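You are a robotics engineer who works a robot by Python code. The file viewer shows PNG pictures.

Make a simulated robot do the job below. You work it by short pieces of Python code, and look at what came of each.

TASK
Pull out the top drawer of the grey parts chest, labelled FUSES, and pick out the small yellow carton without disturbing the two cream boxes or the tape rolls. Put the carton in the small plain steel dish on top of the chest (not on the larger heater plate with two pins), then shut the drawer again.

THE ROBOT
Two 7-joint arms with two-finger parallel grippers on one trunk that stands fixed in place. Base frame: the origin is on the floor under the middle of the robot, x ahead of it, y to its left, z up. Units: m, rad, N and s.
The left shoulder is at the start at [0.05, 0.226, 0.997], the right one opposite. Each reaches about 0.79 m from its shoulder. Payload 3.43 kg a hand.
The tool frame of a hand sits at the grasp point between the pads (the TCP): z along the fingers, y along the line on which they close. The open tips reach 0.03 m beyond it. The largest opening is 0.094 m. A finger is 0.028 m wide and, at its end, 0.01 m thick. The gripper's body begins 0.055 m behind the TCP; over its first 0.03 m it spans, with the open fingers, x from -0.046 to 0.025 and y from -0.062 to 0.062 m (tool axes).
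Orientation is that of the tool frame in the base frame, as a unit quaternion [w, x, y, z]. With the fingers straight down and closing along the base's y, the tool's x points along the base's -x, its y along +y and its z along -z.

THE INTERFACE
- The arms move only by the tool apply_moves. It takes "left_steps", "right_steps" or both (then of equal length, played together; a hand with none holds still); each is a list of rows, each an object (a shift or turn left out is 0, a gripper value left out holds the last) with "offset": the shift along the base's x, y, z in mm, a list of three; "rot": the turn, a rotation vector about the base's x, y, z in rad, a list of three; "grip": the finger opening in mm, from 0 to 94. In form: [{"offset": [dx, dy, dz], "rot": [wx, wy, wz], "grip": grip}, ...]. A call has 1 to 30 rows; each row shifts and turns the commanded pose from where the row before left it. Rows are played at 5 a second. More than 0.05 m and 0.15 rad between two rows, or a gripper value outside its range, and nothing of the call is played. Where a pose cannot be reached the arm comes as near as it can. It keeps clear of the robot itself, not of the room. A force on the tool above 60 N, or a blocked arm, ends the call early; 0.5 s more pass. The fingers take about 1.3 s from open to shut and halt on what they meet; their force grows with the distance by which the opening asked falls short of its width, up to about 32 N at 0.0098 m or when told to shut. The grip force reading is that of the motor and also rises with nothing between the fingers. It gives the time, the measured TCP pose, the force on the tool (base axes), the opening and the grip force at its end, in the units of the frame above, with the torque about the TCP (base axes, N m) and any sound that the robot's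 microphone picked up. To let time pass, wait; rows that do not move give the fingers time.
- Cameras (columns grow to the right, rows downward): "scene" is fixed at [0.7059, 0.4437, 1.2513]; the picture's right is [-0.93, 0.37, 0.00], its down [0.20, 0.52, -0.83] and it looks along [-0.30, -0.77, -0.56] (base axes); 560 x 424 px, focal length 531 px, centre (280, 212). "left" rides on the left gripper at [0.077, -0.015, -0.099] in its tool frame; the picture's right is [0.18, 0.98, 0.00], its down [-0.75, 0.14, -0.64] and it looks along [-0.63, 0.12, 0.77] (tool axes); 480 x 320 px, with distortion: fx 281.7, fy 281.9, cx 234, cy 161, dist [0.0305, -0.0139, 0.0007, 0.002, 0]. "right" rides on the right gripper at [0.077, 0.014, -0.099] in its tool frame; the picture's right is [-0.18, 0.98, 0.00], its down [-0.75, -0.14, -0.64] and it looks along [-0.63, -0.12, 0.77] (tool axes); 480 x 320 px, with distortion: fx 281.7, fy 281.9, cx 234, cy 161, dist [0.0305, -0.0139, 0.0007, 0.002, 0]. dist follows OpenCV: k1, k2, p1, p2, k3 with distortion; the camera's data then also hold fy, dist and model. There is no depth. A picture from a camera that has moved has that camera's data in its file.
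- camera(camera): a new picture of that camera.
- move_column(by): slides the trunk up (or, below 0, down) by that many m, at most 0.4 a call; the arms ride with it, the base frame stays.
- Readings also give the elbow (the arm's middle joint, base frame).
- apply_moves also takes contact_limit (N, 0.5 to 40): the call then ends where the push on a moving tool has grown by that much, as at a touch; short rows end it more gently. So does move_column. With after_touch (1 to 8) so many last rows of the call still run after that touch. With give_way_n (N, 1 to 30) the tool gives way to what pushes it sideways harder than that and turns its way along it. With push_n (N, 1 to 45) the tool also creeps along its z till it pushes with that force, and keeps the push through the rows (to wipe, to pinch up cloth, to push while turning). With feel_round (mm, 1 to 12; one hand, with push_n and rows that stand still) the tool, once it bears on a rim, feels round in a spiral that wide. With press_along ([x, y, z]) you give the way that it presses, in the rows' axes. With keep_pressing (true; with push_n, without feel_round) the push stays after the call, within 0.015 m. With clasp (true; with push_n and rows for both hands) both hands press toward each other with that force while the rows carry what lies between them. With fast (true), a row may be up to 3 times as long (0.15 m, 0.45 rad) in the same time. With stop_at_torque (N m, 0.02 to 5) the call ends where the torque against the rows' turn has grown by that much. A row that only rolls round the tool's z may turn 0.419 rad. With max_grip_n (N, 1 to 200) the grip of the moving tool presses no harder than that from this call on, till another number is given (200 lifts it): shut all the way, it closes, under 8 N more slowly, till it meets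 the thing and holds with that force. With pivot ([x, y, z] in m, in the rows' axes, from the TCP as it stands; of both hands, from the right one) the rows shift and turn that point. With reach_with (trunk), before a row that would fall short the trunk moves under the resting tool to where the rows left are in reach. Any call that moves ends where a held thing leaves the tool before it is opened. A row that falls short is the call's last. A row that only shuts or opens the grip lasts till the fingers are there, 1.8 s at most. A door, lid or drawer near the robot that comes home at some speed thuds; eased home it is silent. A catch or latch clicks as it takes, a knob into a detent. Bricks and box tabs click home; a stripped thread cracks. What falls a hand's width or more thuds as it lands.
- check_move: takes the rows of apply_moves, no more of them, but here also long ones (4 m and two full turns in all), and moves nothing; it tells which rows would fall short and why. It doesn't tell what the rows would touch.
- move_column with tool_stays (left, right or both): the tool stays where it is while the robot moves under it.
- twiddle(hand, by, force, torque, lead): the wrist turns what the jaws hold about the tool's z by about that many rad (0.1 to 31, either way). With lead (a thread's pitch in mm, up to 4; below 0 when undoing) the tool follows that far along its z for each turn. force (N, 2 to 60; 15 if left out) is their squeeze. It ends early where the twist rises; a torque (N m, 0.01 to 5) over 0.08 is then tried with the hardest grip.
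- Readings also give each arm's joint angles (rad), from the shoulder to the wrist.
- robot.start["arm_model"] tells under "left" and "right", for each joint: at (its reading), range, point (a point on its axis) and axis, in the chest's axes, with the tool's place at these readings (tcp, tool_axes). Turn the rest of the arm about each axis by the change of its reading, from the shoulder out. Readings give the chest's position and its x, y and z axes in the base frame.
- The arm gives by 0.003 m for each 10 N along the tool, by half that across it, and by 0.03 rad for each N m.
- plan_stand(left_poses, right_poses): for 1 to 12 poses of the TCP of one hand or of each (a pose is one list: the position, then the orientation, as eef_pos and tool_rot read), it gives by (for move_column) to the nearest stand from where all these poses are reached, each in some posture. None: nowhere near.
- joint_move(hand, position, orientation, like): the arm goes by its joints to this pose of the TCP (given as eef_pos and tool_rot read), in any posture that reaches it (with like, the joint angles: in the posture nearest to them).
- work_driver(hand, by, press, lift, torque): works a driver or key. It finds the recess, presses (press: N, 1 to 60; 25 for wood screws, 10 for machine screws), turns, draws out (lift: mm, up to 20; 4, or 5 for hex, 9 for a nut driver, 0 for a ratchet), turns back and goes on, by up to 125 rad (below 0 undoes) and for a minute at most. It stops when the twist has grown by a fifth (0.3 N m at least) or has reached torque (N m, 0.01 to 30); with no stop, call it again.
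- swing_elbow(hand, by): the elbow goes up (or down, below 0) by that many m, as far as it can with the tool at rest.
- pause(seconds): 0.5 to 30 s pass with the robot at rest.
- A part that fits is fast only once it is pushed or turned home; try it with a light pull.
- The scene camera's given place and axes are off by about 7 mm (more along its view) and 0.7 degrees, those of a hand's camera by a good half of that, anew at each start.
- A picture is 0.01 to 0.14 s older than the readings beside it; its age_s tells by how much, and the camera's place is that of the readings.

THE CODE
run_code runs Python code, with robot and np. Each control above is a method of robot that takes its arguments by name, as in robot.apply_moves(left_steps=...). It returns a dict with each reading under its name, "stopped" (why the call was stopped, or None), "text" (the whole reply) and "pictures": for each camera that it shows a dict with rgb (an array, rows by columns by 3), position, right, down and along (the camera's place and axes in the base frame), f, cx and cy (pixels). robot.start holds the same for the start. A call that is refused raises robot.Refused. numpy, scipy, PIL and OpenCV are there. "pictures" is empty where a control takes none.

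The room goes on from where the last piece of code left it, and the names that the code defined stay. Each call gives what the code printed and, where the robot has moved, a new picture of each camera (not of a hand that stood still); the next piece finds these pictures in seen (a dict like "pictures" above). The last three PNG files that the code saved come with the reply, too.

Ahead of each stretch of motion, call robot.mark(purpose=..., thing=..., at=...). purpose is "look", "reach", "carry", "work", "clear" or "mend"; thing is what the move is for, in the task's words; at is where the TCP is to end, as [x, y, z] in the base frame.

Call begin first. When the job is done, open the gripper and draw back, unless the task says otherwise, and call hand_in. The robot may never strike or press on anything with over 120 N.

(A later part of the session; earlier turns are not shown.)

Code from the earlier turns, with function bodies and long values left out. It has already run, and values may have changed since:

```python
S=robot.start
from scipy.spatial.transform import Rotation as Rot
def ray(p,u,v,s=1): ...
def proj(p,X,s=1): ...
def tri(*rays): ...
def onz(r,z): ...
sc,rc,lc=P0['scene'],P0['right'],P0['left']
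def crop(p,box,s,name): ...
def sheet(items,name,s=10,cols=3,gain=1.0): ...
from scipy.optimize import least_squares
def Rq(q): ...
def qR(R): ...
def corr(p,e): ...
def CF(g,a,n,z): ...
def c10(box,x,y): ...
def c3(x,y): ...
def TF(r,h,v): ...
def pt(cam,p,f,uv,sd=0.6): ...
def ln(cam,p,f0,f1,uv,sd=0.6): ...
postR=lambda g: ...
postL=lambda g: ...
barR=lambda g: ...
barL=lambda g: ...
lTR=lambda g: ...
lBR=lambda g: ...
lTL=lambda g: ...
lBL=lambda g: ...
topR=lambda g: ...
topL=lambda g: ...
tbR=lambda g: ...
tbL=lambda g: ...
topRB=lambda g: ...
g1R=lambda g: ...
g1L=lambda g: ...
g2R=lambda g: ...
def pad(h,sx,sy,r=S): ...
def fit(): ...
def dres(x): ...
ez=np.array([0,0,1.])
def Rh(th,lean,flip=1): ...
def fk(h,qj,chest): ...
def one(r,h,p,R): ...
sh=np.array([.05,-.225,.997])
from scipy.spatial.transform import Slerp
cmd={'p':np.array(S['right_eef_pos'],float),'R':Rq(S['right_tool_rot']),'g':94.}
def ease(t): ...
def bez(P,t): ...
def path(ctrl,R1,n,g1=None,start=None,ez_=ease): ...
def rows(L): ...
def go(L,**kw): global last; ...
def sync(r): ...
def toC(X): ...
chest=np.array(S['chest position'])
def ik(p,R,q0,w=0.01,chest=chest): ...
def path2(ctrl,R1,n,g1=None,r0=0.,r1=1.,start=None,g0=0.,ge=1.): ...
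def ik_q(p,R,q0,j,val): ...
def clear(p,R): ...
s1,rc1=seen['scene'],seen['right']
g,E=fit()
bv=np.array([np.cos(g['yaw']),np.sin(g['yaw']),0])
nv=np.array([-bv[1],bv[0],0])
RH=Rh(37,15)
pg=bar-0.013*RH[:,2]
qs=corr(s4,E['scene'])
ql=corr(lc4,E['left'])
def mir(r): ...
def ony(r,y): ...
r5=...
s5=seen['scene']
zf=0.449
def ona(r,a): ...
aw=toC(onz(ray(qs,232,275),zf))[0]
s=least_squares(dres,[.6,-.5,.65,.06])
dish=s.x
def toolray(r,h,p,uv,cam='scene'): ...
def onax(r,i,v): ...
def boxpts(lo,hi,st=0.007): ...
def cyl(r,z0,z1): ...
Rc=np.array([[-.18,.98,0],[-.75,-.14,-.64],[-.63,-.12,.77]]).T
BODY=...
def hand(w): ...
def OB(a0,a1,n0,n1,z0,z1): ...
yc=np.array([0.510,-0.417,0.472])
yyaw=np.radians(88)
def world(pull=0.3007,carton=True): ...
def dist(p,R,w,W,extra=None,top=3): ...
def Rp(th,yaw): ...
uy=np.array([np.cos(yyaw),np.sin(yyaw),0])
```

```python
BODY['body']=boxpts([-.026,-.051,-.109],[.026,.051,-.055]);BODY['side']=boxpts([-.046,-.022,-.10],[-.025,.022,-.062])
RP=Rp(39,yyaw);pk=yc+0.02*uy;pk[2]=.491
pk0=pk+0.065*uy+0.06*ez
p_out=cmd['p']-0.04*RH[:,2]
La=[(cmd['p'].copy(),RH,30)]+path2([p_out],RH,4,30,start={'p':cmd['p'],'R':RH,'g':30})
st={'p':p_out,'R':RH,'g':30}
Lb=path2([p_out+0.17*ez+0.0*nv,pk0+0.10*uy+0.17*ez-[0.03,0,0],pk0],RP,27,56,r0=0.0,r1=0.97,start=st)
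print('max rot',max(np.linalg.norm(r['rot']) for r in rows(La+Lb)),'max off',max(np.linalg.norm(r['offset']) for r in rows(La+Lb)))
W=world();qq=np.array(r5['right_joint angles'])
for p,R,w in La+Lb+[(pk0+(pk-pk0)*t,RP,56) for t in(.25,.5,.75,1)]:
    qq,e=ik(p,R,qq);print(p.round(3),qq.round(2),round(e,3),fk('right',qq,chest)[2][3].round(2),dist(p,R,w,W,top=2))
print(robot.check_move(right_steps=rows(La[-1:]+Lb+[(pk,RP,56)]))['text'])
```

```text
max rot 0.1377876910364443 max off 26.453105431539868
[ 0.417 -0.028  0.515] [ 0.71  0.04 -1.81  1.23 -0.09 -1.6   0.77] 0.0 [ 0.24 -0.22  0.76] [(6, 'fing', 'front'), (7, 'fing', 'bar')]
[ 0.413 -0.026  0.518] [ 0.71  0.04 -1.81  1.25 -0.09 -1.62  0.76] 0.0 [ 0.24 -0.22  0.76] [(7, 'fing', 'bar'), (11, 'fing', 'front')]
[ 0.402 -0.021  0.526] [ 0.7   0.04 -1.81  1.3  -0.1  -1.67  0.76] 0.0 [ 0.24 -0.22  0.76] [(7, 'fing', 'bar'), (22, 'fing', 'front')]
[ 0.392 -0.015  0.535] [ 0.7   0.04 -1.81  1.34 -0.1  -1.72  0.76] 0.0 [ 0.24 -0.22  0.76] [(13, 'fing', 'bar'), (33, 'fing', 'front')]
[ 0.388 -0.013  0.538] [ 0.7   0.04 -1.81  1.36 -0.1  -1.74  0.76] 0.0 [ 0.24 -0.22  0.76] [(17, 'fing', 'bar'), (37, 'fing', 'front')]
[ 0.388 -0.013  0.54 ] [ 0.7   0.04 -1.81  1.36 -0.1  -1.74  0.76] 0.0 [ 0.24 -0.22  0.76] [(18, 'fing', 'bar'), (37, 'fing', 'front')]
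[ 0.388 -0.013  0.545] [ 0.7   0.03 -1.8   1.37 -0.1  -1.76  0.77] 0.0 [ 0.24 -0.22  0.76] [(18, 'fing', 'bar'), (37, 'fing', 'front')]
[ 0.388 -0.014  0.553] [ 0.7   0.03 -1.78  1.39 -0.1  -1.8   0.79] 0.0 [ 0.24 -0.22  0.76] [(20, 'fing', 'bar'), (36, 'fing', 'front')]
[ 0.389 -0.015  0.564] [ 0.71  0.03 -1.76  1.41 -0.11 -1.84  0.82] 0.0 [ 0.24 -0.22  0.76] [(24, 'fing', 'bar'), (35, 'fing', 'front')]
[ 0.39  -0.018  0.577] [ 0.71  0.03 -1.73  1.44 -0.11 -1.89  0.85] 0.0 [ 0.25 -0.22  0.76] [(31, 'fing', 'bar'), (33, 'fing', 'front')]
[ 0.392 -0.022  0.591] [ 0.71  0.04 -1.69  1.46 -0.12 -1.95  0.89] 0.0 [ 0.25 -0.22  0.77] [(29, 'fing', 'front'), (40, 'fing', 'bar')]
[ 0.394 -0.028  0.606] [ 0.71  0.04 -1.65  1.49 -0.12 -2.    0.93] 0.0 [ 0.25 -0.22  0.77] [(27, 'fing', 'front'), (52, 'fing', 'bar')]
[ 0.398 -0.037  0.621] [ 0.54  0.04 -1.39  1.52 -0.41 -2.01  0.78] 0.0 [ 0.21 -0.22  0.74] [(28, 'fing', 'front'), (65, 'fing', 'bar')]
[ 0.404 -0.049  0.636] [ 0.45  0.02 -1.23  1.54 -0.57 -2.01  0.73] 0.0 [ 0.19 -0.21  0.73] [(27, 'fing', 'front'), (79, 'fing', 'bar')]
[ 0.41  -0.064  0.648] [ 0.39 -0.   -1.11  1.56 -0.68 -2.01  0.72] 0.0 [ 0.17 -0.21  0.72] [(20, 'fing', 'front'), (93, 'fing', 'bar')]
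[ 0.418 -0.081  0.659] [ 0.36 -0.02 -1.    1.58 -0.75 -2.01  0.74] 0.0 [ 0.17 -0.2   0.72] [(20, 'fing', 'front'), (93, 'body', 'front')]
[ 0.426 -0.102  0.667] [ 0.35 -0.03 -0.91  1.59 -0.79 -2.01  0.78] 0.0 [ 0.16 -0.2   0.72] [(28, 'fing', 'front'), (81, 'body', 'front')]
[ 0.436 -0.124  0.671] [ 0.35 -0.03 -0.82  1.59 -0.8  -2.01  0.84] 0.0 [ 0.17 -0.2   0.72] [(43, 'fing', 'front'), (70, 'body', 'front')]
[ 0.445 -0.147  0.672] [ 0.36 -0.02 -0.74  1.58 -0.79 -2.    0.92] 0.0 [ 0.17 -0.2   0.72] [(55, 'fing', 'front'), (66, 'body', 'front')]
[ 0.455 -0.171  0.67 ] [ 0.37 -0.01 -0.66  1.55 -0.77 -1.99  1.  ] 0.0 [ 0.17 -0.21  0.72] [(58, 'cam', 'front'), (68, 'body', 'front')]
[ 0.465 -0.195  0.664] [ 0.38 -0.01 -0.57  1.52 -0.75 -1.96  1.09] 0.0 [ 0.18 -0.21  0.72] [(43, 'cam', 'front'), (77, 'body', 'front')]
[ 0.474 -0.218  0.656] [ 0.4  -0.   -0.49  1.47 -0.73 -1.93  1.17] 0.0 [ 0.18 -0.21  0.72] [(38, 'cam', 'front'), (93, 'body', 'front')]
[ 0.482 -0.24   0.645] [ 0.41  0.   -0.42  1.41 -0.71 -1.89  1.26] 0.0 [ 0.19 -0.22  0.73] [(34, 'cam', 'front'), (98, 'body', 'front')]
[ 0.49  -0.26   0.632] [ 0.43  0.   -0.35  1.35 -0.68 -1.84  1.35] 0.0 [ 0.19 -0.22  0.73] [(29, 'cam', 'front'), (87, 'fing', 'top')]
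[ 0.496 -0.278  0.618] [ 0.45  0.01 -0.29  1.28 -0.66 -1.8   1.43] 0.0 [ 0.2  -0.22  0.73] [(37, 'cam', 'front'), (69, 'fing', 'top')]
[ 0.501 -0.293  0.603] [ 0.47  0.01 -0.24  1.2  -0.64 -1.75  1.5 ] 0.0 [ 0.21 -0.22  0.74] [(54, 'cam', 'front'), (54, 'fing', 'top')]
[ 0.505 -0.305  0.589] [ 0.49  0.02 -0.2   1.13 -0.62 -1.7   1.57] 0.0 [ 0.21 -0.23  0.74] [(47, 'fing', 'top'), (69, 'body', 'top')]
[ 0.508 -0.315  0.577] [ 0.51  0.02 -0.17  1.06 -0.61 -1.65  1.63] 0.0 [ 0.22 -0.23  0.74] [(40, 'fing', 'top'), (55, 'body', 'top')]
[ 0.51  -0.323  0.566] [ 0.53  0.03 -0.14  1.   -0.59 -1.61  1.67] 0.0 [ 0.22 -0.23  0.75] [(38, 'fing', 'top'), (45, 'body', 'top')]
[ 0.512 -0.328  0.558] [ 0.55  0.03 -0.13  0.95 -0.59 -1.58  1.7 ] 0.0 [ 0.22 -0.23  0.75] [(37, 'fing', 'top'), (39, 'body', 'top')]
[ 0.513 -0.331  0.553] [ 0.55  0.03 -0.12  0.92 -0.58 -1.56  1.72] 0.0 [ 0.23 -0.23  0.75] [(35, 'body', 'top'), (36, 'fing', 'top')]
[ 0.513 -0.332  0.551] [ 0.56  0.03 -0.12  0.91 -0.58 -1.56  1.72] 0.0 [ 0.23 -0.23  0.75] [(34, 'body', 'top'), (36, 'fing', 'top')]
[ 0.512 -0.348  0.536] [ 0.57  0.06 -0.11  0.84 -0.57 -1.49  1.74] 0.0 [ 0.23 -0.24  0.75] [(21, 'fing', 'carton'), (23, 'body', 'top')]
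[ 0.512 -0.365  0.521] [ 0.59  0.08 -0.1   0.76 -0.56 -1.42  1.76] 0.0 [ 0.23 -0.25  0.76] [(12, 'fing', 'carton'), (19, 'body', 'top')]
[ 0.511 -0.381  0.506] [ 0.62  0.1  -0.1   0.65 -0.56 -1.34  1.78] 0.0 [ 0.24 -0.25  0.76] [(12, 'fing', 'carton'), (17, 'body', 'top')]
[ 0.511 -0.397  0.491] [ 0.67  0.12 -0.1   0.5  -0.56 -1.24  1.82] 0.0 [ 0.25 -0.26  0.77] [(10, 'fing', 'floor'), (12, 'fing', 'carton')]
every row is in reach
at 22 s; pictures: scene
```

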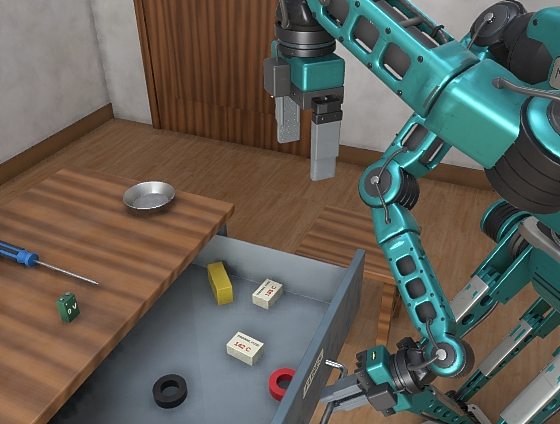

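```python
def bump(L,rv,pw=1.0):
    n=len(L);return [(p,Rot.from_rotvec(np.array(rv)*np.sin(np.pi*((i+1)/n)**pw)**2).as_matrix()@R,w) for i,(p,R,w) in enumerate(L)]
Lb=bump(path2([p_out+0.185*ez+0.015*nv,pk0+0.10*uy+0.18*ez-[0.03,0,0],pk0],RP,28,56,r0=0.0,r1=0.97,start=st,g0=.4,ge=.9),[0.16,-0.22,0],0.85)
print('max rot',max(np.linalg.norm(r['rot']) for r in rows(La+Lb)),'max off',max(np.linalg.norm(r['offset']) for r in rows(La+Lb)))
qq=np.array(r5['right_joint angles'])
for p,R,w in Lb+[(pk,RP,56)]:
    qq,e=ik(p,R,qq);print(p.round(3),qq.round(2),round(e,3),fk('right',qq,chest)[2][3].round(2),dist(p,R,w,W,top=1))
print(robot.check_move(right_steps=rows(La[-1:]+Lb+[(pk,RP,56)]))['text'])
```

```text
max rot 0.13220976834923462 max off 26.426436204849082
[ 0.388 -0.013  0.54 ] [ 0.7   0.04 -1.81  1.37 -0.11 -1.74  0.77] 0.0 [ 0.24 -0.22  0.76] [(18, 'fing', 'bar')]
[ 0.387 -0.013  0.545] [ 0.7   0.04 -1.8   1.38 -0.12 -1.76  0.8 ] 0.0 [ 0.24 -0.22  0.76] [(18, 'fing', 'bar')]
[ 0.387 -0.013  0.553] [ 0.7   0.04 -1.79  1.4  -0.14 -1.79  0.83] 0.0 [ 0.24 -0.22  0.76] [(20, 'fing', 'bar')]
[ 0.387 -0.013  0.564] [ 0.7   0.04 -1.78  1.43 -0.17 -1.83  0.88] 0.0 [ 0.24 -0.22  0.76] [(26, 'fing', 'bar')]
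[ 0.387 -0.015  0.578] [ 0.69  0.05 -1.75  1.46 -0.19 -1.87  0.93] 0.0 [ 0.24 -0.22  0.76] [(33, 'fing', 'bar')]
[ 0.388 -0.018  0.592] [ 0.69  0.06 -1.72  1.5  -0.21 -1.92  0.99] 0.0 [ 0.24 -0.22  0.76] [(36, 'fing', 'front')]
[ 0.39  -0.023  0.608] [ 0.69  0.07 -1.69  1.53 -0.24 -1.97  1.05] 0.0 [ 0.24 -0.23  0.76] [(33, 'fing', 'front')]
[ 0.393 -0.03   0.624] [ 0.66  0.08 -1.6   1.57 -0.31 -2.01  1.08] 0.0 [ 0.24 -0.23  0.76] [(34, 'fing', 'front')]
[ 0.397 -0.04   0.639] [ 0.55  0.09 -1.44  1.61 -0.47 -2.01  1.03] 0.0 [ 0.21 -0.23  0.74] [(37, 'fing', 'front')]
[ 0.403 -0.054  0.652] [ 0.48  0.09 -1.31  1.65 -0.57 -2.01  1.02] 0.0 [ 0.2  -0.23  0.73] [(33, 'fing', 'front')]
[ 0.41  -0.069  0.664] [ 0.44  0.09 -1.2   1.69 -0.63 -2.01  1.04] 0.0 [ 0.19 -0.23  0.72] [(33, 'fing', 'front')]
[ 0.418 -0.088  0.673] [ 0.41  0.09 -1.1   1.71 -0.65 -2.01  1.07] 0.0 [ 0.18 -0.24  0.72] [(40, 'fing', 'front')]
[ 0.427 -0.109  0.679] [ 0.39  0.1  -1.    1.73 -0.65 -2.01  1.12] 0.0 [ 0.18 -0.24  0.72] [(49, 'fing', 'front')]
[ 0.436 -0.131  0.681] [ 0.39  0.11 -0.92  1.74 -0.63 -2.01  1.17] 0.0 [ 0.18 -0.24  0.72] [(62, 'fing', 'front')]
[ 0.446 -0.155  0.681] [ 0.39  0.12 -0.83  1.72 -0.6  -2.    1.23] 0.0 [ 0.18 -0.25  0.72] [(74, 'fing', 'front')]
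[ 0.456 -0.178  0.676] [ 0.39  0.13 -0.74  1.7  -0.57 -1.98  1.29] 0.0 [ 0.18 -0.25  0.72] [(66, 'cam', 'front')]
[ 0.466 -0.202  0.669] [ 0.39  0.13 -0.66  1.66 -0.54 -1.95  1.35] 0.0 [ 0.18 -0.25  0.72] [(59, 'cam', 'front')]
[ 0.475 -0.224  0.659] [ 0.4   0.14 -0.58  1.6  -0.51 -1.92  1.41] 0.0 [ 0.18 -0.26  0.72] [(51, 'cam', 'front')]
[ 0.483 -0.245  0.647] [ 0.41  0.14 -0.51  1.53 -0.49 -1.89  1.46] 0.0 [ 0.19 -0.26  0.73] [(45, 'cam', 'front')]
[ 0.491 -0.264  0.633] [ 0.43  0.13 -0.45  1.45 -0.47 -1.85  1.52] 0.0 [ 0.19 -0.26  0.73] [(39, 'cam', 'front')]
[ 0.497 -0.281  0.618] [ 0.45  0.13 -0.4   1.36 -0.45 -1.81  1.58] 0.0 [ 0.2  -0.26  0.73] [(45, 'cam', 'front')]
[ 0.502 -0.295  0.603] [ 0.47  0.13 -0.36  1.27 -0.44 -1.77  1.63] 0.0 [ 0.2  -0.26  0.74] [(51, 'fing', 'top')]
[ 0.506 -0.307  0.589] [ 0.49  0.12 -0.33  1.18 -0.43 -1.72  1.68] 0.0 [ 0.21 -0.26  0.74] [(45, 'fing', 'top')]
[ 0.508 -0.316  0.576] [ 0.52  0.12 -0.31  1.1  -0.42 -1.68  1.72] 0.0 [ 0.22 -0.25  0.74] [(39, 'fing', 'top')]
[ 0.511 -0.323  0.566] [ 0.54  0.12 -0.3   1.02 -0.42 -1.65  1.76] 0.0 [ 0.22 -0.25  0.75] [(36, 'fing', 'top')]
[ 0.512 -0.328  0.558] [ 0.56  0.11 -0.29  0.96 -0.42 -1.62  1.78] 0.0 [ 0.23 -0.25  0.75] [(36, 'fing', 'top')]
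[ 0.513 -0.331  0.553] [ 0.57  0.11 -0.29  0.92 -0.42 -1.6   1.79] 0.0 [ 0.23 -0.25  0.75] [(35, 'body', 'top')]
[ 0.513 -0.332  0.551] [ 0.57  0.11 -0.29  0.91 -0.42 -1.6   1.8 ] 0.0 [ 0.23 -0.25  0.75] [(34, 'body', 'top')]
[ 0.511 -0.397  0.491] [ 0.68  0.16 -0.27  0.5  -0.4  -1.27  1.86] 0.0 [ 0.25 -0.27  0.77] [(10, 'fing', 'floor')]
every row is in reach
at 22 s; pictures: scene
```

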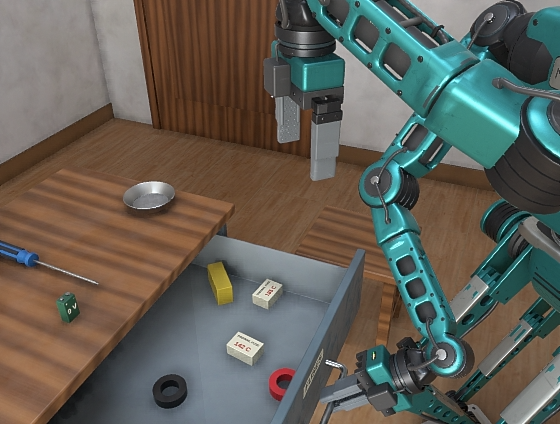

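```python
Lb=bump(path2([p_out+0.185*ez+0.015*nv,pk0+0.10*uy+0.16*ez-[0.035,0,0],pk0],RP,28,56,r0=0.0,r1=0.97,start=st,g0=.4,ge=.9),[0.45,-0.08,0],0.75)
print('max rot',max(np.linalg.norm(r['rot']) for r in rows(La+Lb)),'max off',max(np.linalg.norm(r['offset']) for r in rows(La+Lb)))
qq=np.array(r5['right_joint angles'])
for p,R,w in Lb+[(pk,RP,56)]:
    qq,e=ik(p,R,qq);J=fk('right',qq,chest)[2];print(p.round(3),qq.round(2),round(e,3),J[3].round(2),J[5].round(2),dist(p,R,w,W,top=1))
print(robot.check_move(right_steps=rows(La[-1:]+Lb+[(pk,RP,56)]))['text'])
```

```text
max rot 0.12761927445104318 max off 26.459443297732907
[ 0.388 -0.013  0.54 ] [ 0.7   0.05 -1.8   1.38 -0.11 -1.73  0.78] 0.0 [ 0.24 -0.22  0.76] [0.25 0.05 0.65] [(18, 'fing', 'bar')]
[ 0.387 -0.013  0.545] [ 0.7   0.07 -1.79  1.42 -0.12 -1.73  0.82] 0.0 [ 0.24 -0.23  0.76] [0.25 0.05 0.66] [(20, 'fing', 'bar')]
[ 0.387 -0.013  0.553] [ 0.7   0.09 -1.76  1.47 -0.13 -1.73  0.88] 0.0 [ 0.24 -0.23  0.76] [0.25 0.05 0.67] [(22, 'fing', 'bar')]
[ 0.387 -0.013  0.564] [ 0.69  0.12 -1.73  1.53 -0.15 -1.74  0.94] 0.0 [ 0.24 -0.24  0.76] [0.25 0.04 0.68] [(28, 'fing', 'bar')]
[ 0.387 -0.015  0.577] [ 0.68  0.14 -1.69  1.59 -0.16 -1.76  1.  ] 0.0 [ 0.24 -0.25  0.76] [0.25 0.04 0.69] [(37, 'fing', 'bar')]
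[ 0.388 -0.018  0.592] [ 0.68  0.16 -1.64  1.64 -0.16 -1.79  1.06] 0.0 [ 0.24 -0.25  0.76] [0.25 0.04 0.71] [(35, 'fing', 'front')]
[ 0.39  -0.023  0.607] [ 0.67  0.18 -1.59  1.7  -0.16 -1.82  1.12] 0.0 [ 0.24 -0.26  0.76] [0.26 0.03 0.73] [(32, 'fing', 'front')]
[ 0.393 -0.03   0.622] [ 0.66  0.2  -1.52  1.75 -0.15 -1.85  1.18] 0.0 [ 0.24 -0.27  0.76] [0.26 0.03 0.75] [(30, 'fing', 'front')]
[ 0.397 -0.04   0.636] [ 0.65  0.22 -1.45  1.8  -0.14 -1.89  1.23] 0.0 [ 0.23 -0.27  0.76] [0.27 0.02 0.77] [(30, 'fing', 'front')]
[ 0.402 -0.054  0.649] [ 0.64  0.24 -1.38  1.83 -0.11 -1.93  1.28] 0.0 [ 0.23 -0.28  0.76] [0.28 0.01 0.78] [(33, 'fing', 'front')]
[ 0.409 -0.069  0.659] [ 0.63  0.26 -1.3   1.86 -0.09 -1.96  1.33] 0.0 [ 0.23 -0.28  0.76] [0.3 0.  0.8] [(34, 'fing', 'front')]
[ 0.416 -0.088  0.667] [ 0.62  0.28 -1.22  1.87 -0.06 -1.99  1.38] 0.0 [ 0.23 -0.29  0.76] [ 0.31 -0.01  0.81] [(35, 'fing', 'front')]
[ 0.425 -0.109  0.672] [ 0.57  0.28 -1.09  1.86 -0.08 -2.01  1.38] 0.0 [ 0.22 -0.29  0.75] [ 0.33 -0.03  0.82] [(40, 'fing', 'front')]
[ 0.435 -0.131  0.674] [ 0.47  0.23 -0.9   1.84 -0.19 -2.01  1.3 ] 0.0 [ 0.2  -0.28  0.74] [ 0.35 -0.05  0.82] [(48, 'fing', 'front')]
[ 0.444 -0.155  0.672] [ 0.44  0.21 -0.79  1.81 -0.22 -2.01  1.3 ] 0.0 [ 0.19 -0.28  0.73] [ 0.37 -0.06  0.82] [(64, 'fing', 'front')]
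[ 0.454 -0.178  0.668] [ 0.44  0.22 -0.72  1.76 -0.21 -2.    1.35] 0.0 [ 0.19 -0.28  0.73] [ 0.39 -0.08  0.82] [(81, 'fing', 'front')]
[ 0.464 -0.202  0.66 ] [ 0.45  0.22 -0.66  1.69 -0.2  -1.99  1.4 ] 0.0 [ 0.19 -0.28  0.73] [ 0.41 -0.1   0.81] [(76, 'cam', 'front')]
[ 0.473 -0.224  0.65 ] [ 0.46  0.23 -0.6   1.62 -0.2  -1.96  1.45] 0.0 [ 0.2  -0.28  0.74] [ 0.43 -0.12  0.8 ] [(67, 'cam', 'front')]
[ 0.481 -0.245  0.638] [ 0.47  0.23 -0.56  1.53 -0.21 -1.93  1.51] 0.0 [ 0.2  -0.28  0.74] [ 0.45 -0.14  0.79] [(57, 'cam', 'front')]
[ 0.489 -0.264  0.625] [ 0.48  0.22 -0.52  1.44 -0.22 -1.89  1.57] 0.0 [ 0.2  -0.28  0.74] [ 0.47 -0.15  0.78] [(50, 'cam', 'front')]
[ 0.495 -0.281  0.612] [ 0.5   0.22 -0.49  1.35 -0.22 -1.85  1.62] 0.0 [ 0.21 -0.28  0.74] [ 0.48 -0.17  0.76] [(50, 'cam', 'front')]
[ 0.5   -0.295  0.598] [ 0.52  0.21 -0.47  1.26 -0.23 -1.8   1.68] 0.0 [ 0.21 -0.28  0.75] [ 0.49 -0.18  0.75] [(55, 'fing', 'top')]
[ 0.505 -0.307  0.585] [ 0.54  0.2  -0.45  1.17 -0.24 -1.76  1.73] 0.0 [ 0.22 -0.28  0.75] [ 0.5  -0.19  0.74] [(48, 'fing', 'top')]
[ 0.508 -0.316  0.574] [ 0.55  0.19 -0.44  1.08 -0.25 -1.71  1.78] 0.0 [ 0.22 -0.28  0.75] [ 0.51 -0.2   0.72] [(40, 'fing', 'top')]
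[ 0.51  -0.323  0.564] [ 0.57  0.19 -0.44  1.01 -0.26 -1.68  1.82] 0.0 [ 0.23 -0.27  0.75] [ 0.51 -0.21  0.71] [(38, 'fing', 'top')]
[ 0.512 -0.328  0.557] [ 0.59  0.18 -0.43  0.96 -0.27 -1.65  1.85] 0.0 [ 0.23 -0.27  0.76] [ 0.52 -0.21  0.71] [(36, 'fing', 'top')]
[ 0.513 -0.331  0.553] [ 0.6   0.18 -0.43  0.92 -0.27 -1.63  1.86] 0.0 [ 0.23 -0.27  0.76] [ 0.52 -0.21  0.7 ] [(35, 'body', 'top')]
[ 0.513 -0.332  0.551] [ 0.6   0.18 -0.43  0.91 -0.27 -1.62  1.86] 0.0 [ 0.23 -0.27  0.76] [ 0.52 -0.21  0.7 ] [(34, 'body', 'top')]
[ 0.511 -0.397  0.491] [ 0.69  0.19 -0.42  0.5  -0.26 -1.28  1.9 ] 0.0 [ 0.25 -0.28  0.78] [ 0.51 -0.28  0.64] [(10, 'fing', 'floor')]
every row is in reach
at 22 s; pictures: scene
```

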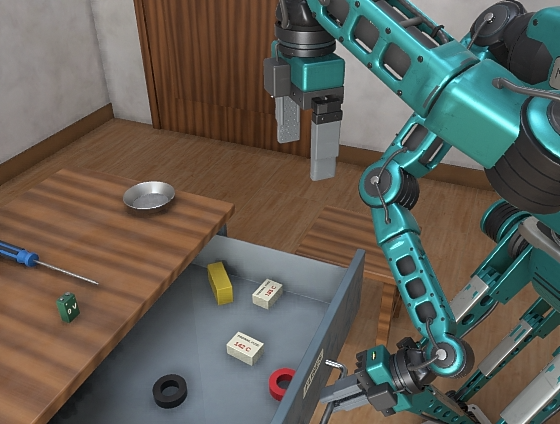

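```python
cmd['p']=pg+((np.array(r5['right_eef_pos'])-pg)@nv)*nv
La[0]=(cmd['p'].copy(),RH,30)
robot.mark(purpose='clear',thing='handle of the top drawer',at=[float(v) for v in p_out])
r6=go(La)
if r6['stopped'] is None:
    robot.mark(purpose='reach',thing='small yellow carton',at=[float(v) for v in pk])
    r7=go(Lb)
```

```text
stopped: None
clock: 23.5
right_eef_pos: [0.3887, -0.0148, 0.5393]
right_tool_rot: [0.276, -0.392, 0.799, -0.363]
right_force: [-0.5, 0.3, 0.1]
right_ft_torque: [0.01, 0.01, 0.0]
right_opening: 0.0299
right_finger_force: 0.0
right_joint angles: [0.696, 0.037, -1.803, 1.358, -0.105, -1.731, 0.752]
right_elbow: [0.2396, -0.2183, 0.7626]
right joints allow a turn about the tool's z of: [2.618, -4.363]
trunk travel left (down, up): [-0.025, 0.241]
chest position: [0.0001, 0.0006, 0.9976]
chest axes: [[1.0, 0.0, 0.0], [0.0, 1.0, 0.0], [0.0, 0.0, 1.0]]
err mm [ 0.9622 -1.5452  1.2053] rot [ 0.0025  0.0026 -0.0019]
stopped: None
clock: 29.4
right_eef_pos: [0.5133, -0.3321, 0.5518]
right_tool_rot: [0.23, 0.678, 0.657, -0.238]
right_force: [0.0, -0.4, -0.7]
right_ft_torque: [0.03, 0.0, -0.02]
right_opening: 0.0541
right_finger_force: 0.1
right_joint angles: [0.6, 0.178, -0.438, 0.911, -0.265, -1.616, 1.861]
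right_elbow: [0.2346, -0.2708, 0.7609]
right joints allow a turn about the tool's z of: [1.222, -5.236]
trunk travel left (down, up): [-0.025, 0.241]
chest position: [0.0001, 0.0006, 0.9971]
chest axes: [[1.0, 0.0, 0.0], [0.0, 1.0, 0.0], [0.0, 0.0, 1.0]]
err mm [ 0.3335 -0.0482  0.8   ] rot [0.0063 0.0006 0.0031]
at 29 s; pictures: scene, right
```

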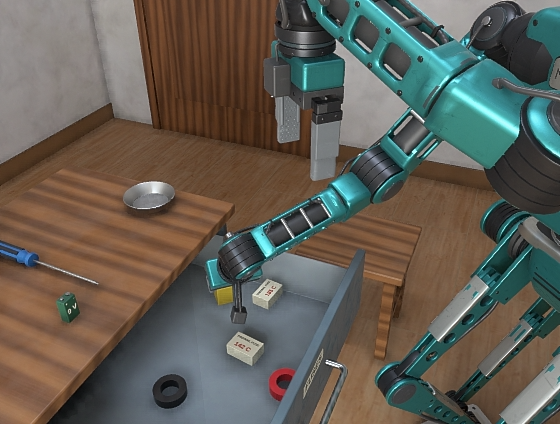

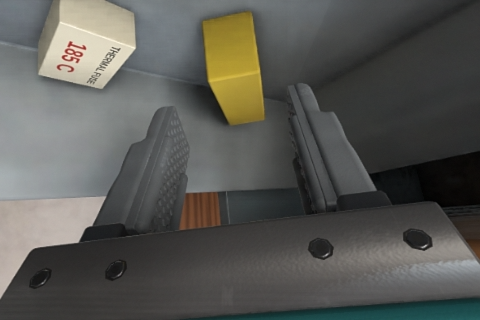

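```python
s7,rc7=seen['scene'],seen['right']
sheet([(rc7,(180,0,290,135))],'a.png',s=8,gain=1.2)
sheet([(s7,(190,205,300,340))],'b.png',s=8,gain=1.2)
qr=corr(rc7,E['right'])
for nm,uv,z in[('Y top near l',(217,289),.495),('Y top near r',(231.5,285.8),.495),('Y top far r',(221.3,261),.495),('Y top far l',(207,264),.495),('Y low near l',(218,305),zf),('Y low near r',(233,301.3),zf)]:
    print(nm,proj(qr,onz(ray(qs,*uv),z)))
```

```text
Y top near l [255.0282  81.925 ]
Y top near r [205.7803  89.8956]
Y top far r [227.6516 130.9352]
Y top far l [262.3815 125.7805]
Y low near l [247.8285  17.2292]
Y low near r [198.4557  27.1541]
at 29 s; pictures: a.png, b.png
```

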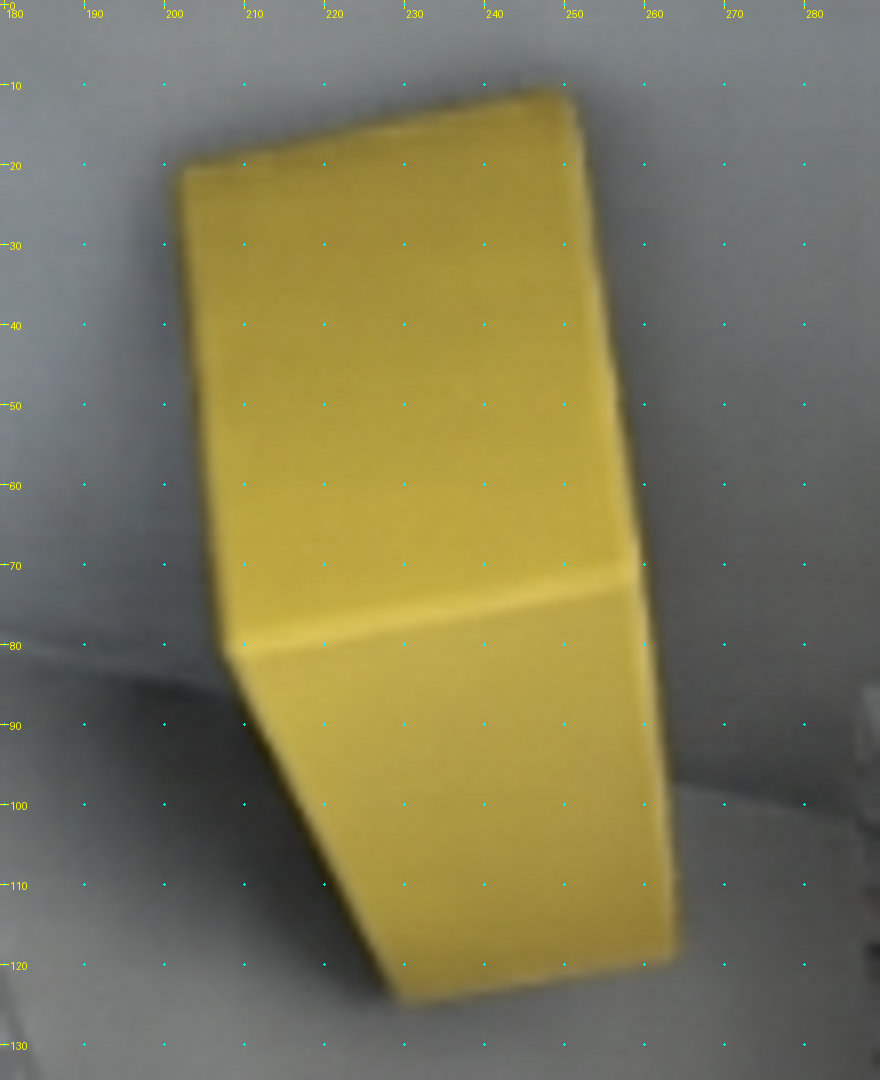

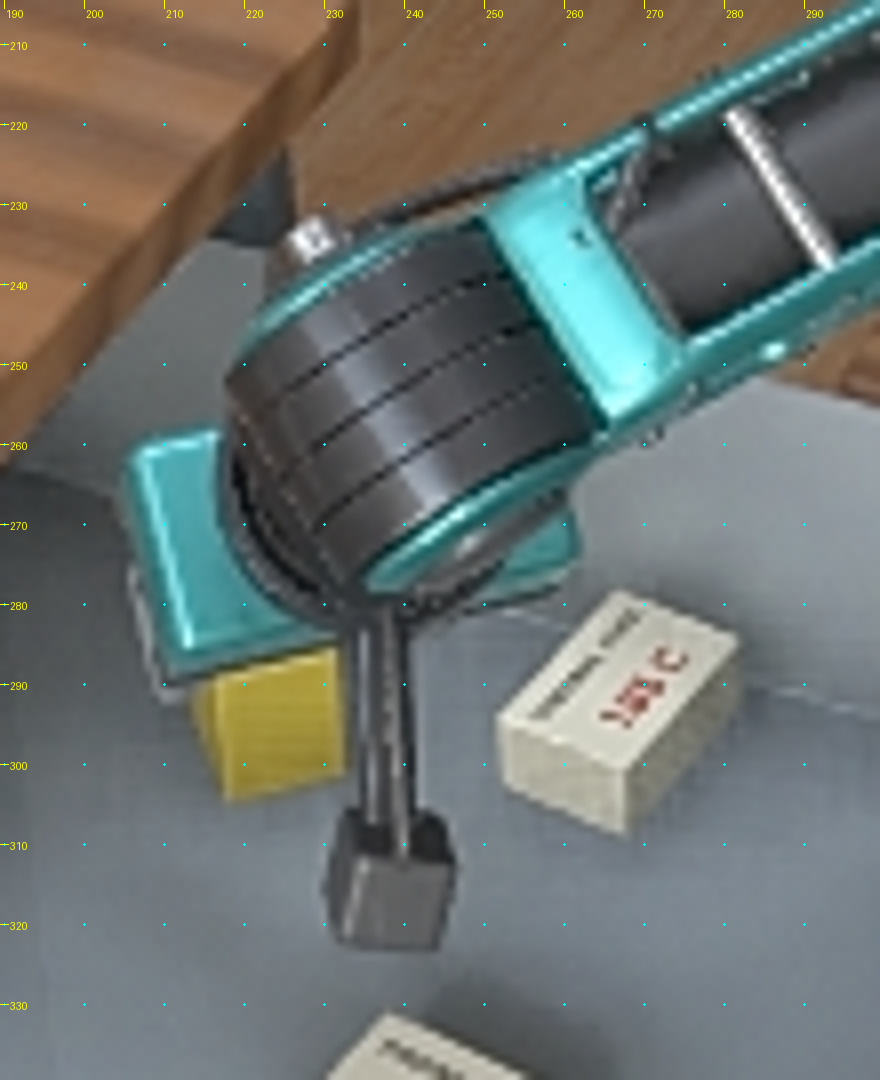

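```python
G0=dict(g);G0.update(cx=.51,cy=-.417,cyaw=1.536,cl=.0435,cw=.016,c0=.449,c1=.495)
def YC(sl,sw,top): return lambda g:np.array([g['cx']+sl*g['cl']*np.cos(g['cyaw'])+sw*g['cw']*np.sin(g['cyaw']),g['cy']+sl*g['cl']*np.sin(g['cyaw'])-sw*g['cw']*np.cos(g['cyaw']),g['c1'] if top else g['c0']])
for k,a,b in[((1,1,1),(217,289),(259.8,70.8)),((1,-1,1),(231.5,285.8),(206.8,80.5)),((-1,-1,1),(221.3,261),(229,126)),((-1,1,1),(207,264),(265,119.7)),((1,1,0),(218,305),(251.2,9)),((1,-1,0),(233,301.3),(200.3,19.5))]:
    pt('scene',s5,YC(*k),a);pt('right',rc7,YC(*k),b)
g,E=fit()
bv=np.array([np.cos(g['yaw']),np.sin(g['yaw']),0]);nv=np.array([-bv[1],bv[0],0])
qs=corr(s5,E['scene']);qr=corr(rc7,E['right'])
yc=np.array([g['cx'],g['cy'],(g['c0']+g['c1'])/2]);yyaw=g['cyaw'];uy=np.array([np.cos(yyaw),np.sin(yyaw),0])
print('floor/wall edge',toC(onz(ray(qr,200,85),g['c0'])),toC(onz(ray(qr,280,100.3),g['c0'])))
s=least_squares(dres,[.6,-.5,.65,.06]);dish=s.x;print('dish',dish)
RP=Rp(39,yyaw);pk=yc+0.02*uy;pk[2]=g['c0']+.041
print(pk,dist(pk,RP,54,world(),top=7))
print(robot.check_move(right_steps=rows(path2([pk],RP,10)))['text'])
```

```text
{'x': (0.6665, 0.0008), 'y': (-0.2713, 0.0006), 'yaw': (0.786, 0.0031), 'hz': (0.5068, 0.0009), 'hw': (0.0697, 0.0005), 'hd': (0.0374, 0.0009), 'lw': (0.0448, 0.0004), 'l1': (0.57, 0.0006), 'l0': (0.5441, 0.0008), 'tw': (0.3064, 0.0011), 'tn': (0.0015, 0.0014), 'tz': (0.6174, 0.002), 'tb': (0.5956, 0.0022), 'fw': (0.2917, 0.0012), 'g1': (0.4323, 0.0015), 'g2': (0.2671, 0.0028), 'pw': (0.0134, 0.0002), 'pz': (0.0299, 0.0008), 'py': (0.0468, 0.0004), 'dz': (0.1624, 0.0017), 'cx': (0.512, 0.0005), 'cy': (-0.421, 0.0032), 'cyaw': (1.5346, 0.0054), 'cl': (0.0455, 0.0008), 'cw': (0.0169, 0.0003), 'c0': (0.4442, 0.0024), 'c1': (0.4881, 0.0016)}
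{'scene': array([ 0.0041,  0.0026,  0.004 , -0.0071, -0.0047,  0.01  ]), 'right': array([ 0.0007, -0.0033,  0.0053,  0.0016,  0.0002,  0.0004]), 'left': array([-0.0047, -0.0012,  0.001 ,  0.0047, -0.0049, -0.0014])}
rms 0.7922470396961417 max 4.284855479116759 165
floor/wall edge [-0.2726  0.0048  0.4442] [-0.2704 -0.1009  0.4442]
dish [ 0.6165 -0.5552  0.6424  0.0556]
[ 0.5127 -0.401   0.4852] [(4, 'fing', 'floor'), (11, 'fing', 'carton'), (14, 'body', 'top'), (17, 'cam', 'b142'), (17, 'side', 'top'), (20, 'fing', 'wallR'), (25, 'flange', 'top')]
every row is in reach
at 29 s; pictures: scene
```

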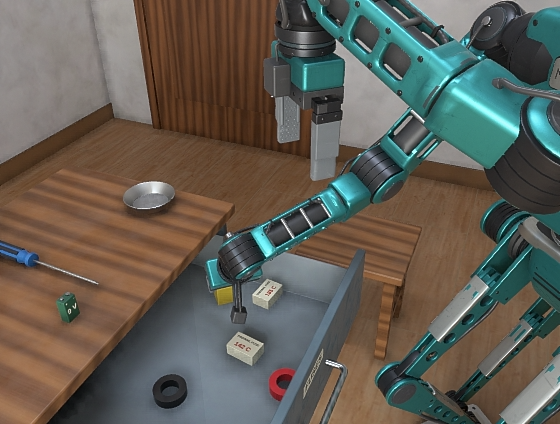

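```python
pk=yc+0.021*uy;pk[2]=.486
robot.mark(purpose='reach',thing='small yellow carton',at=[float(v) for v in pk])
r8=go(path2([pk],RP,10),contact_limit=6)
```

```text
stopped: None
clock: 33.9
right_eef_pos: [0.5139, -0.3996, 0.4866]
right_tool_rot: [0.232, 0.679, 0.653, -0.242]
right_force: [-0.1, 0.1, -0.4]
right_ft_torque: [0.02, -0.04, -0.02]
right_opening: 0.0541
right_finger_force: 0.1
right_joint angles: [0.759, 0.162, -0.429, 0.339, -0.279, -1.201, 1.92]
right_elbow: [0.2693, -0.2689, 0.7918]
right joints allow a turn about the tool's z of: [1.047, -5.061]
trunk travel left (down, up): [-0.025, 0.241]
chest position: [0.0001, 0.0006, 0.9971]
chest axes: [[1.0, 0.0, 0.0], [0.0, 1.0, 0.0], [0.0, 0.0, 1.0]]
err mm [1.1559 0.4002 0.6   ] rot [-0.0031  0.0011 -0.0032]
at 34 s; pictures: scene, right
```

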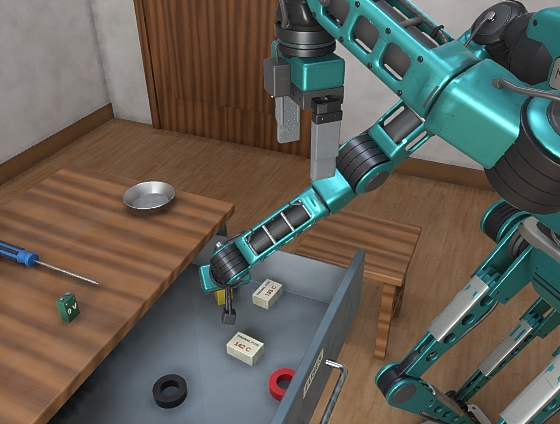

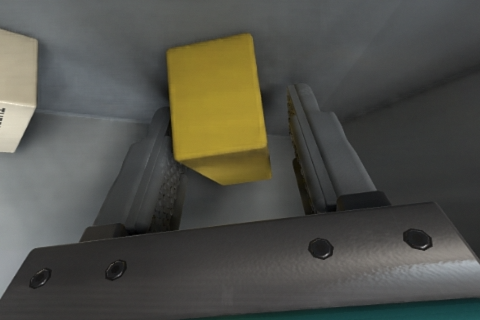

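```python
rc8=seen['right']
robot.mark(purpose='reach',thing='small yellow carton',at=[float(v) for v in pk])
r9=go([(pk,RP,0)],max_grip_n=15)
sheet([(rc8,(150,20,300,200))],'a.png',s=6,gain=1.2)
for k in[(1,1,1),(1,-1,1),(-1,-1,1),(-1,1,1),(1,1,0),(1,-1,0)]: print(k,proj(corr(rc8,E['right']),YC(*k)(g)))
```

```text
stopped: None
clock: 35.4
right_eef_pos: [0.5137, -0.3997, 0.4866]
right_tool_rot: [0.232, 0.679, 0.653, -0.242]
right_force: [-0.5, -0.4, -0.6]
right_mean force: [-0.1, -0.01, -0.07]
right_ft_torque: [0.0, -0.02, -0.03]
right_opening: 0.0381
right_finger_force: 15.1
right_joint angles: [0.757, 0.162, -0.429, 0.34, -0.279, -1.201, 1.92]
right_elbow: [0.2693, -0.2689, 0.7918]
right joints allow a turn about the tool's z of: [1.047, -5.061]
trunk travel left (down, up): [-0.025, 0.241]
chest position: [0.0001, 0.0006, 0.9971]
chest axes: [[1.0, 0.0, 0.0], [0.0, 1.0, 0.0], [0.0, 0.0, 1.0]]
err mm [0.9559 0.3002 0.6   ] rot [-0.0031  0.0011 -0.0032]
(1, 1, 1) [267.7985 147.3504]
(1, -1, 1) [172.7544 161.2138]
(-1, -1, 1) [221.2758 185.5416]
(-1, 1, 1) [271.7648 178.9064]
(1, 1, 0) [251.6724  32.4103]
(1, -1, 0) [164.4417  49.6577]
at 35 s; pictures: scene, right, a.png
```

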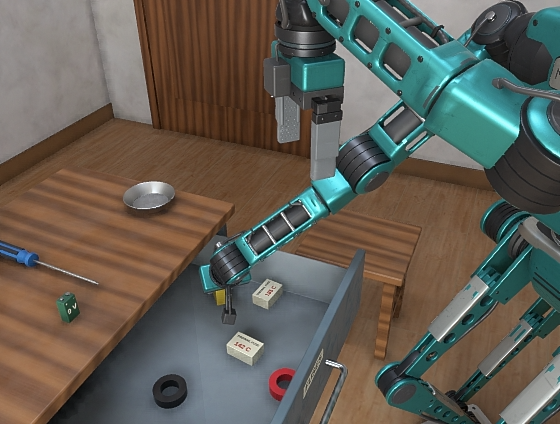

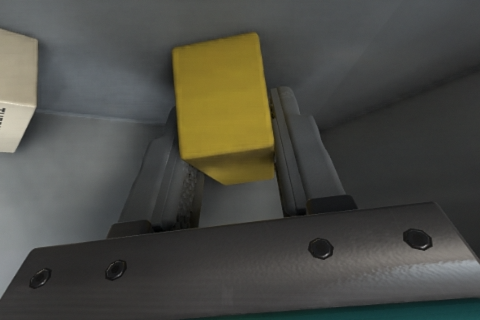

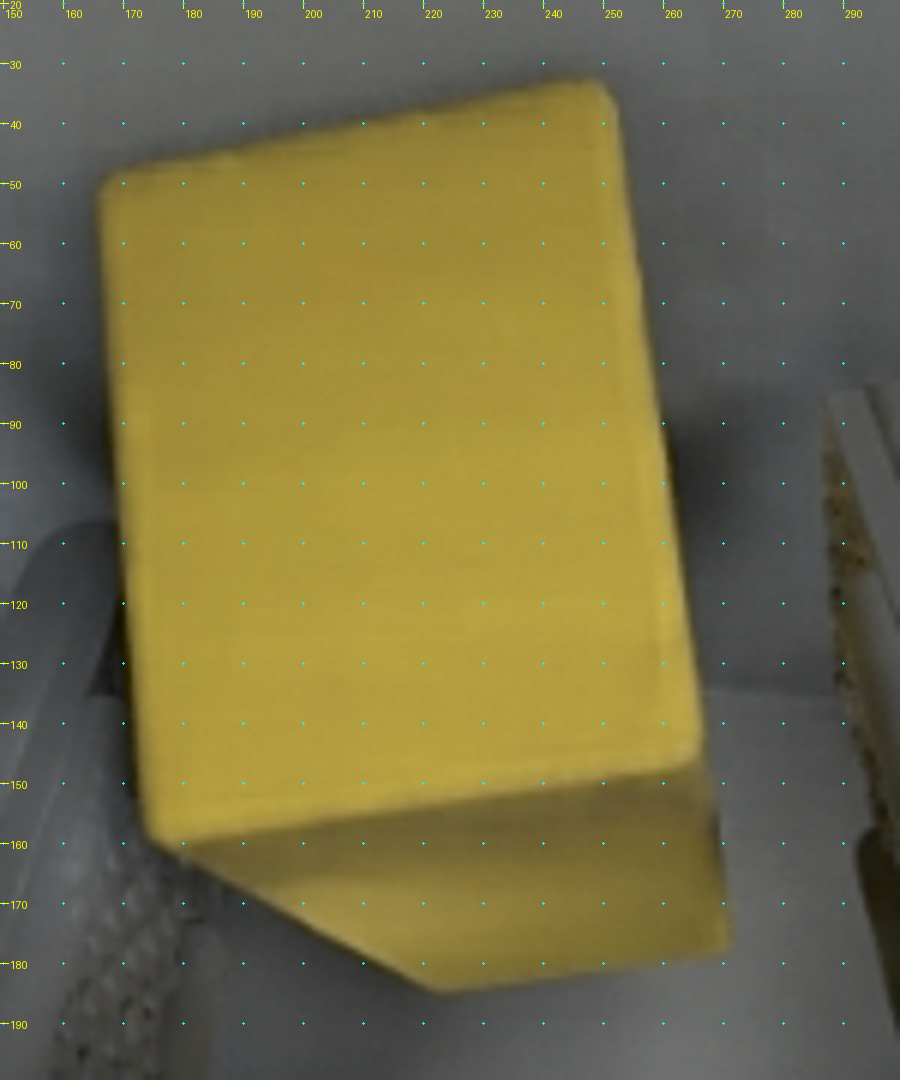

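```python
rc9=seen['right']
sheet([(rc9,(130,20,340,230))],'a.png',s=6,gain=1.5)
R9=Rq(r9['right_tool_rot']);p9=np.array(r9['right_eef_pos'])
cT=R9.T@(yc-p9);cT[1]=0;print('carton centre in tool',cT)
held=(boxpts([-.046,-.018,-.022],[.046,.018,.022])@Rot.from_euler('z',yyaw).as_matrix().T)@RP+cT
for yaw in(110,120,135,150):
    R=Rp(39,np.radians(yaw));p=np.array([dish[0],dish[1],g['tz']+.003+.022])-R@cT;print(yaw,p,np.linalg.norm(p-.19*R[:,2]-sh))
RD=Rp(39,np.radians(133));pd=np.array([dish[0],dish[1],g['tz']+.003+.022])-RD@cT
pd0=pd+0.075*ez
from scipy.interpolate import CubicSpline
def spline(Wp,R1,n,r0=0.,r1=1.,g1=None,start=None):
    st=start or cmd;P=np.array([st['p']]+list(Wp));d=np.r_[0,np.cumsum(np.linalg.norm(np.diff(P,axis=0),axis=1))];cs=CubicSpline(d/d[-1],P,bc_type='natural')
    sl=Slerp([0,1],Rot.from_matrix([st['R'],R1]));g1=st['g'] if g1 is None else g1
    return [(cs(ease(t)),sl(ease(np.clip((t-r0)/(r1-r0),0,1))).as_matrix(),st['g']+(g1-st['g'])*t) for t in np.arange(1,n+1)/n]
Lc=spline([pk+[0,.012,.02],pk+[-.002,.055,.055],pk+[-.012,.088,.125],pk+[0,.065,.215],pk+[.045,-.03,.265],pd0],RD,30,r0=.3,r1=.95)
W=world(carton=False);W.pop('floor');qq=np.array(r9['right_joint angles'])
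for p,R,w in Lc:
    qq,e=ik(p,R,qq);J=fk('right',qq,chest)[2];print(p.round(3),qq.round(2),round(e,3),J[5].round(2),dist(p,R,38,W,held,top=2))
print(robot.check_move(right_steps=rows(Lc[1:]+[(pd,RD,0)]))['text'])
```

```text
carton centre in tool [-0.0036  0.      0.0294]
110 [ 0.6092 -0.5352  0.663 ] 0.5852892380920098
120 [ 0.6059 -0.5368  0.663 ] 0.5693900819812653
135 [ 0.6015 -0.5402  0.663 ] 0.5531153699662219
150 [ 0.5981 -0.5446  0.663 ] 0.5475767876728455
[ 0.513 -0.399  0.487] [ 0.73  0.18 -0.42  0.41 -0.27 -1.23  1.91] 0.0 [ 0.52 -0.28  0.63] [(6, 'held', 'wallR'), (14, 'body', 'top')]
[ 0.513 -0.398  0.491] [ 0.71  0.19 -0.42  0.46 -0.27 -1.26  1.9 ] 0.0 [ 0.52 -0.28  0.64] [(8, 'held', 'wallR'), (13, 'body', 'top')]
[ 0.513 -0.394  0.497] [ 0.69  0.2  -0.42  0.53 -0.27 -1.3   1.89] 0.0 [ 0.52 -0.27  0.64] [(10, 'held', 'wallR'), (12, 'body', 'top')]
[ 0.513 -0.389  0.504] [ 0.66  0.2  -0.42  0.61 -0.26 -1.35  1.88] 0.0 [ 0.52 -0.27  0.65] [(12, 'body', 'top'), (13, 'held', 'wallR')]
[ 0.513 -0.382  0.513] [ 0.64  0.21 -0.41  0.68 -0.26 -1.41  1.87] 0.0 [ 0.52 -0.26  0.66] [(12, 'body', 'top'), (16, 'side', 'top')]
[ 0.513 -0.371  0.521] [ 0.62  0.2  -0.42  0.75 -0.26 -1.46  1.86] 0.0 [ 0.52 -0.25  0.67] [(15, 'body', 'top'), (21, 'side', 'top')]
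[ 0.512 -0.358  0.531] [ 0.61  0.2  -0.42  0.81 -0.27 -1.52  1.86] 0.0 [ 0.52 -0.24  0.68] [(19, 'body', 'top'), (31, 'side', 'top')]
[ 0.511 -0.344  0.542] [ 0.59  0.19 -0.42  0.89 -0.27 -1.58  1.86] 0.0 [ 0.51 -0.22  0.69] [(28, 'body', 'top'), (37, 'held', 'b185')]
[ 0.508 -0.331  0.557] [ 0.57  0.18 -0.43  0.97 -0.28 -1.66  1.85] 0.0 [ 0.51 -0.21  0.7 ] [(39, 'body', 'top'), (39, 'held', 'top')]
[ 0.505 -0.321  0.576] [ 0.56  0.19 -0.43  1.07 -0.28 -1.73  1.83] 0.0 [ 0.51 -0.2   0.72] [(26, 'held', 'top'), (43, 'fing', 'top')]
[ 0.502 -0.314  0.598] [ 0.55  0.2  -0.43  1.18 -0.28 -1.81  1.8 ] 0.0 [ 0.5  -0.19  0.75] [(24, 'held', 'top'), (44, 'fing', 'top')]
[ 0.5   -0.311  0.622] [ 0.54  0.22 -0.44  1.27 -0.27 -1.88  1.75] 0.0 [ 0.5  -0.19  0.77] [(26, 'held', 'top'), (45, 'fing', 'top')]
[ 0.501 -0.313  0.648] [ 0.55  0.24 -0.44  1.36 -0.26 -1.93  1.69] 0.0 [ 0.5  -0.19  0.8 ] [(22, 'held', 'top'), (45, 'fing', 'top')]
[ 0.505 -0.32   0.672] [ 0.57  0.28 -0.43  1.42 -0.24 -1.97  1.63] 0.0 [ 0.49 -0.2   0.82] [(17, 'held', 'top'), (52, 'fing', 'top')]
[ 0.511 -0.331  0.695] [ 0.59  0.31 -0.43  1.47 -0.21 -1.98  1.55] 0.0 [ 0.49 -0.21  0.84] [(32, 'held', 'top'), (59, 'fing', 'top')]
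[ 0.518 -0.346  0.714] [ 0.62  0.36 -0.41  1.49 -0.18 -1.97  1.48] 0.0 [ 0.5  -0.23  0.86] [(51, 'held', 'top'), (67, 'fing', 'top')]
[ 0.527 -0.365  0.729] [ 0.64  0.4  -0.4   1.5  -0.14 -1.94  1.4 ] 0.0 [ 0.5  -0.25  0.88] [(66, 'held', 'top'), (77, 'fing', 'top')]
[ 0.537 -0.385  0.74 ] [ 0.66  0.45 -0.38  1.49 -0.09 -1.89  1.33] 0.0 [ 0.5  -0.27  0.89] [(71, 'held', 'dish'), (77, 'held', 'top')]
[ 0.547 -0.407  0.747] [ 0.67  0.49 -0.36  1.47 -0.05 -1.82  1.25] 0.0 [ 0.5  -0.3   0.89] [(64, 'held', 'dish'), (84, 'held', 'top')]
[ 0.557 -0.428  0.751] [ 0.68  0.53 -0.34  1.44 -0.   -1.75  1.18] 0.0 [ 0.51 -0.32  0.9 ] [(63, 'held', 'dish'), (88, 'held', 'top')]
[ 0.565 -0.447  0.752] [ 0.69  0.56 -0.32  1.4   0.04 -1.67  1.11] 0.0 [ 0.51 -0.34  0.9 ] [(64, 'held', 'dish'), (83, 'fing', 'dish')]
[ 0.573 -0.466  0.751] [ 0.7   0.59 -0.31  1.36  0.08 -1.59  1.04] 0.0 [ 0.51 -0.36  0.9 ] [(64, 'held', 'dish'), (76, 'fing', 'dish')]
[ 0.58  -0.482  0.75 ] [ 0.71  0.62 -0.3   1.31  0.12 -1.52  0.97] 0.0 [ 0.51 -0.38  0.9 ] [(62, 'held', 'dish'), (72, 'fing', 'dish')]
[ 0.585 -0.497  0.747] [ 0.72  0.64 -0.29  1.26  0.16 -1.45  0.91] 0.0 [ 0.51 -0.4   0.89] [(60, 'held', 'dish'), (70, 'fing', 'dish')]
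[ 0.59  -0.51   0.745] [ 0.73  0.65 -0.29  1.22  0.19 -1.4   0.85] 0.0 [ 0.51 -0.42  0.89] [(57, 'held', 'dish'), (68, 'fing', 'dish')]
[ 0.595 -0.52   0.742] [ 0.74  0.66 -0.28  1.17  0.21 -1.35  0.81] 0.0 [ 0.52 -0.43  0.89] [(55, 'held', 'dish'), (65, 'fing', 'dish')]
[ 0.598 -0.529  0.741] [ 0.75  0.67 -0.28  1.13  0.23 -1.31  0.77] 0.0 [ 0.52 -0.44  0.89] [(53, 'held', 'dish'), (63, 'fing', 'dish')]
[ 0.6   -0.535  0.739] [ 0.76  0.67 -0.28  1.1   0.24 -1.29  0.75] 0.0 [ 0.52 -0.45  0.89] [(52, 'held', 'dish'), (62, 'fing', 'dish')]
[ 0.602 -0.538  0.738] [ 0.77  0.67 -0.28  1.08  0.24 -1.27  0.74] 0.0 [ 0.52 -0.45  0.89] [(51, 'held', 'dish'), (61, 'fing', 'dish')]
[ 0.602 -0.54   0.738] [ 0.77  0.67 -0.28  1.07  0.24 -1.27  0.73] 0.0 [ 0.52 -0.45  0.89] [(50, 'held', 'dish'), (61, 'fing', 'dish')]
every row is in reach
at 35 s; pictures: scene, a.png
```

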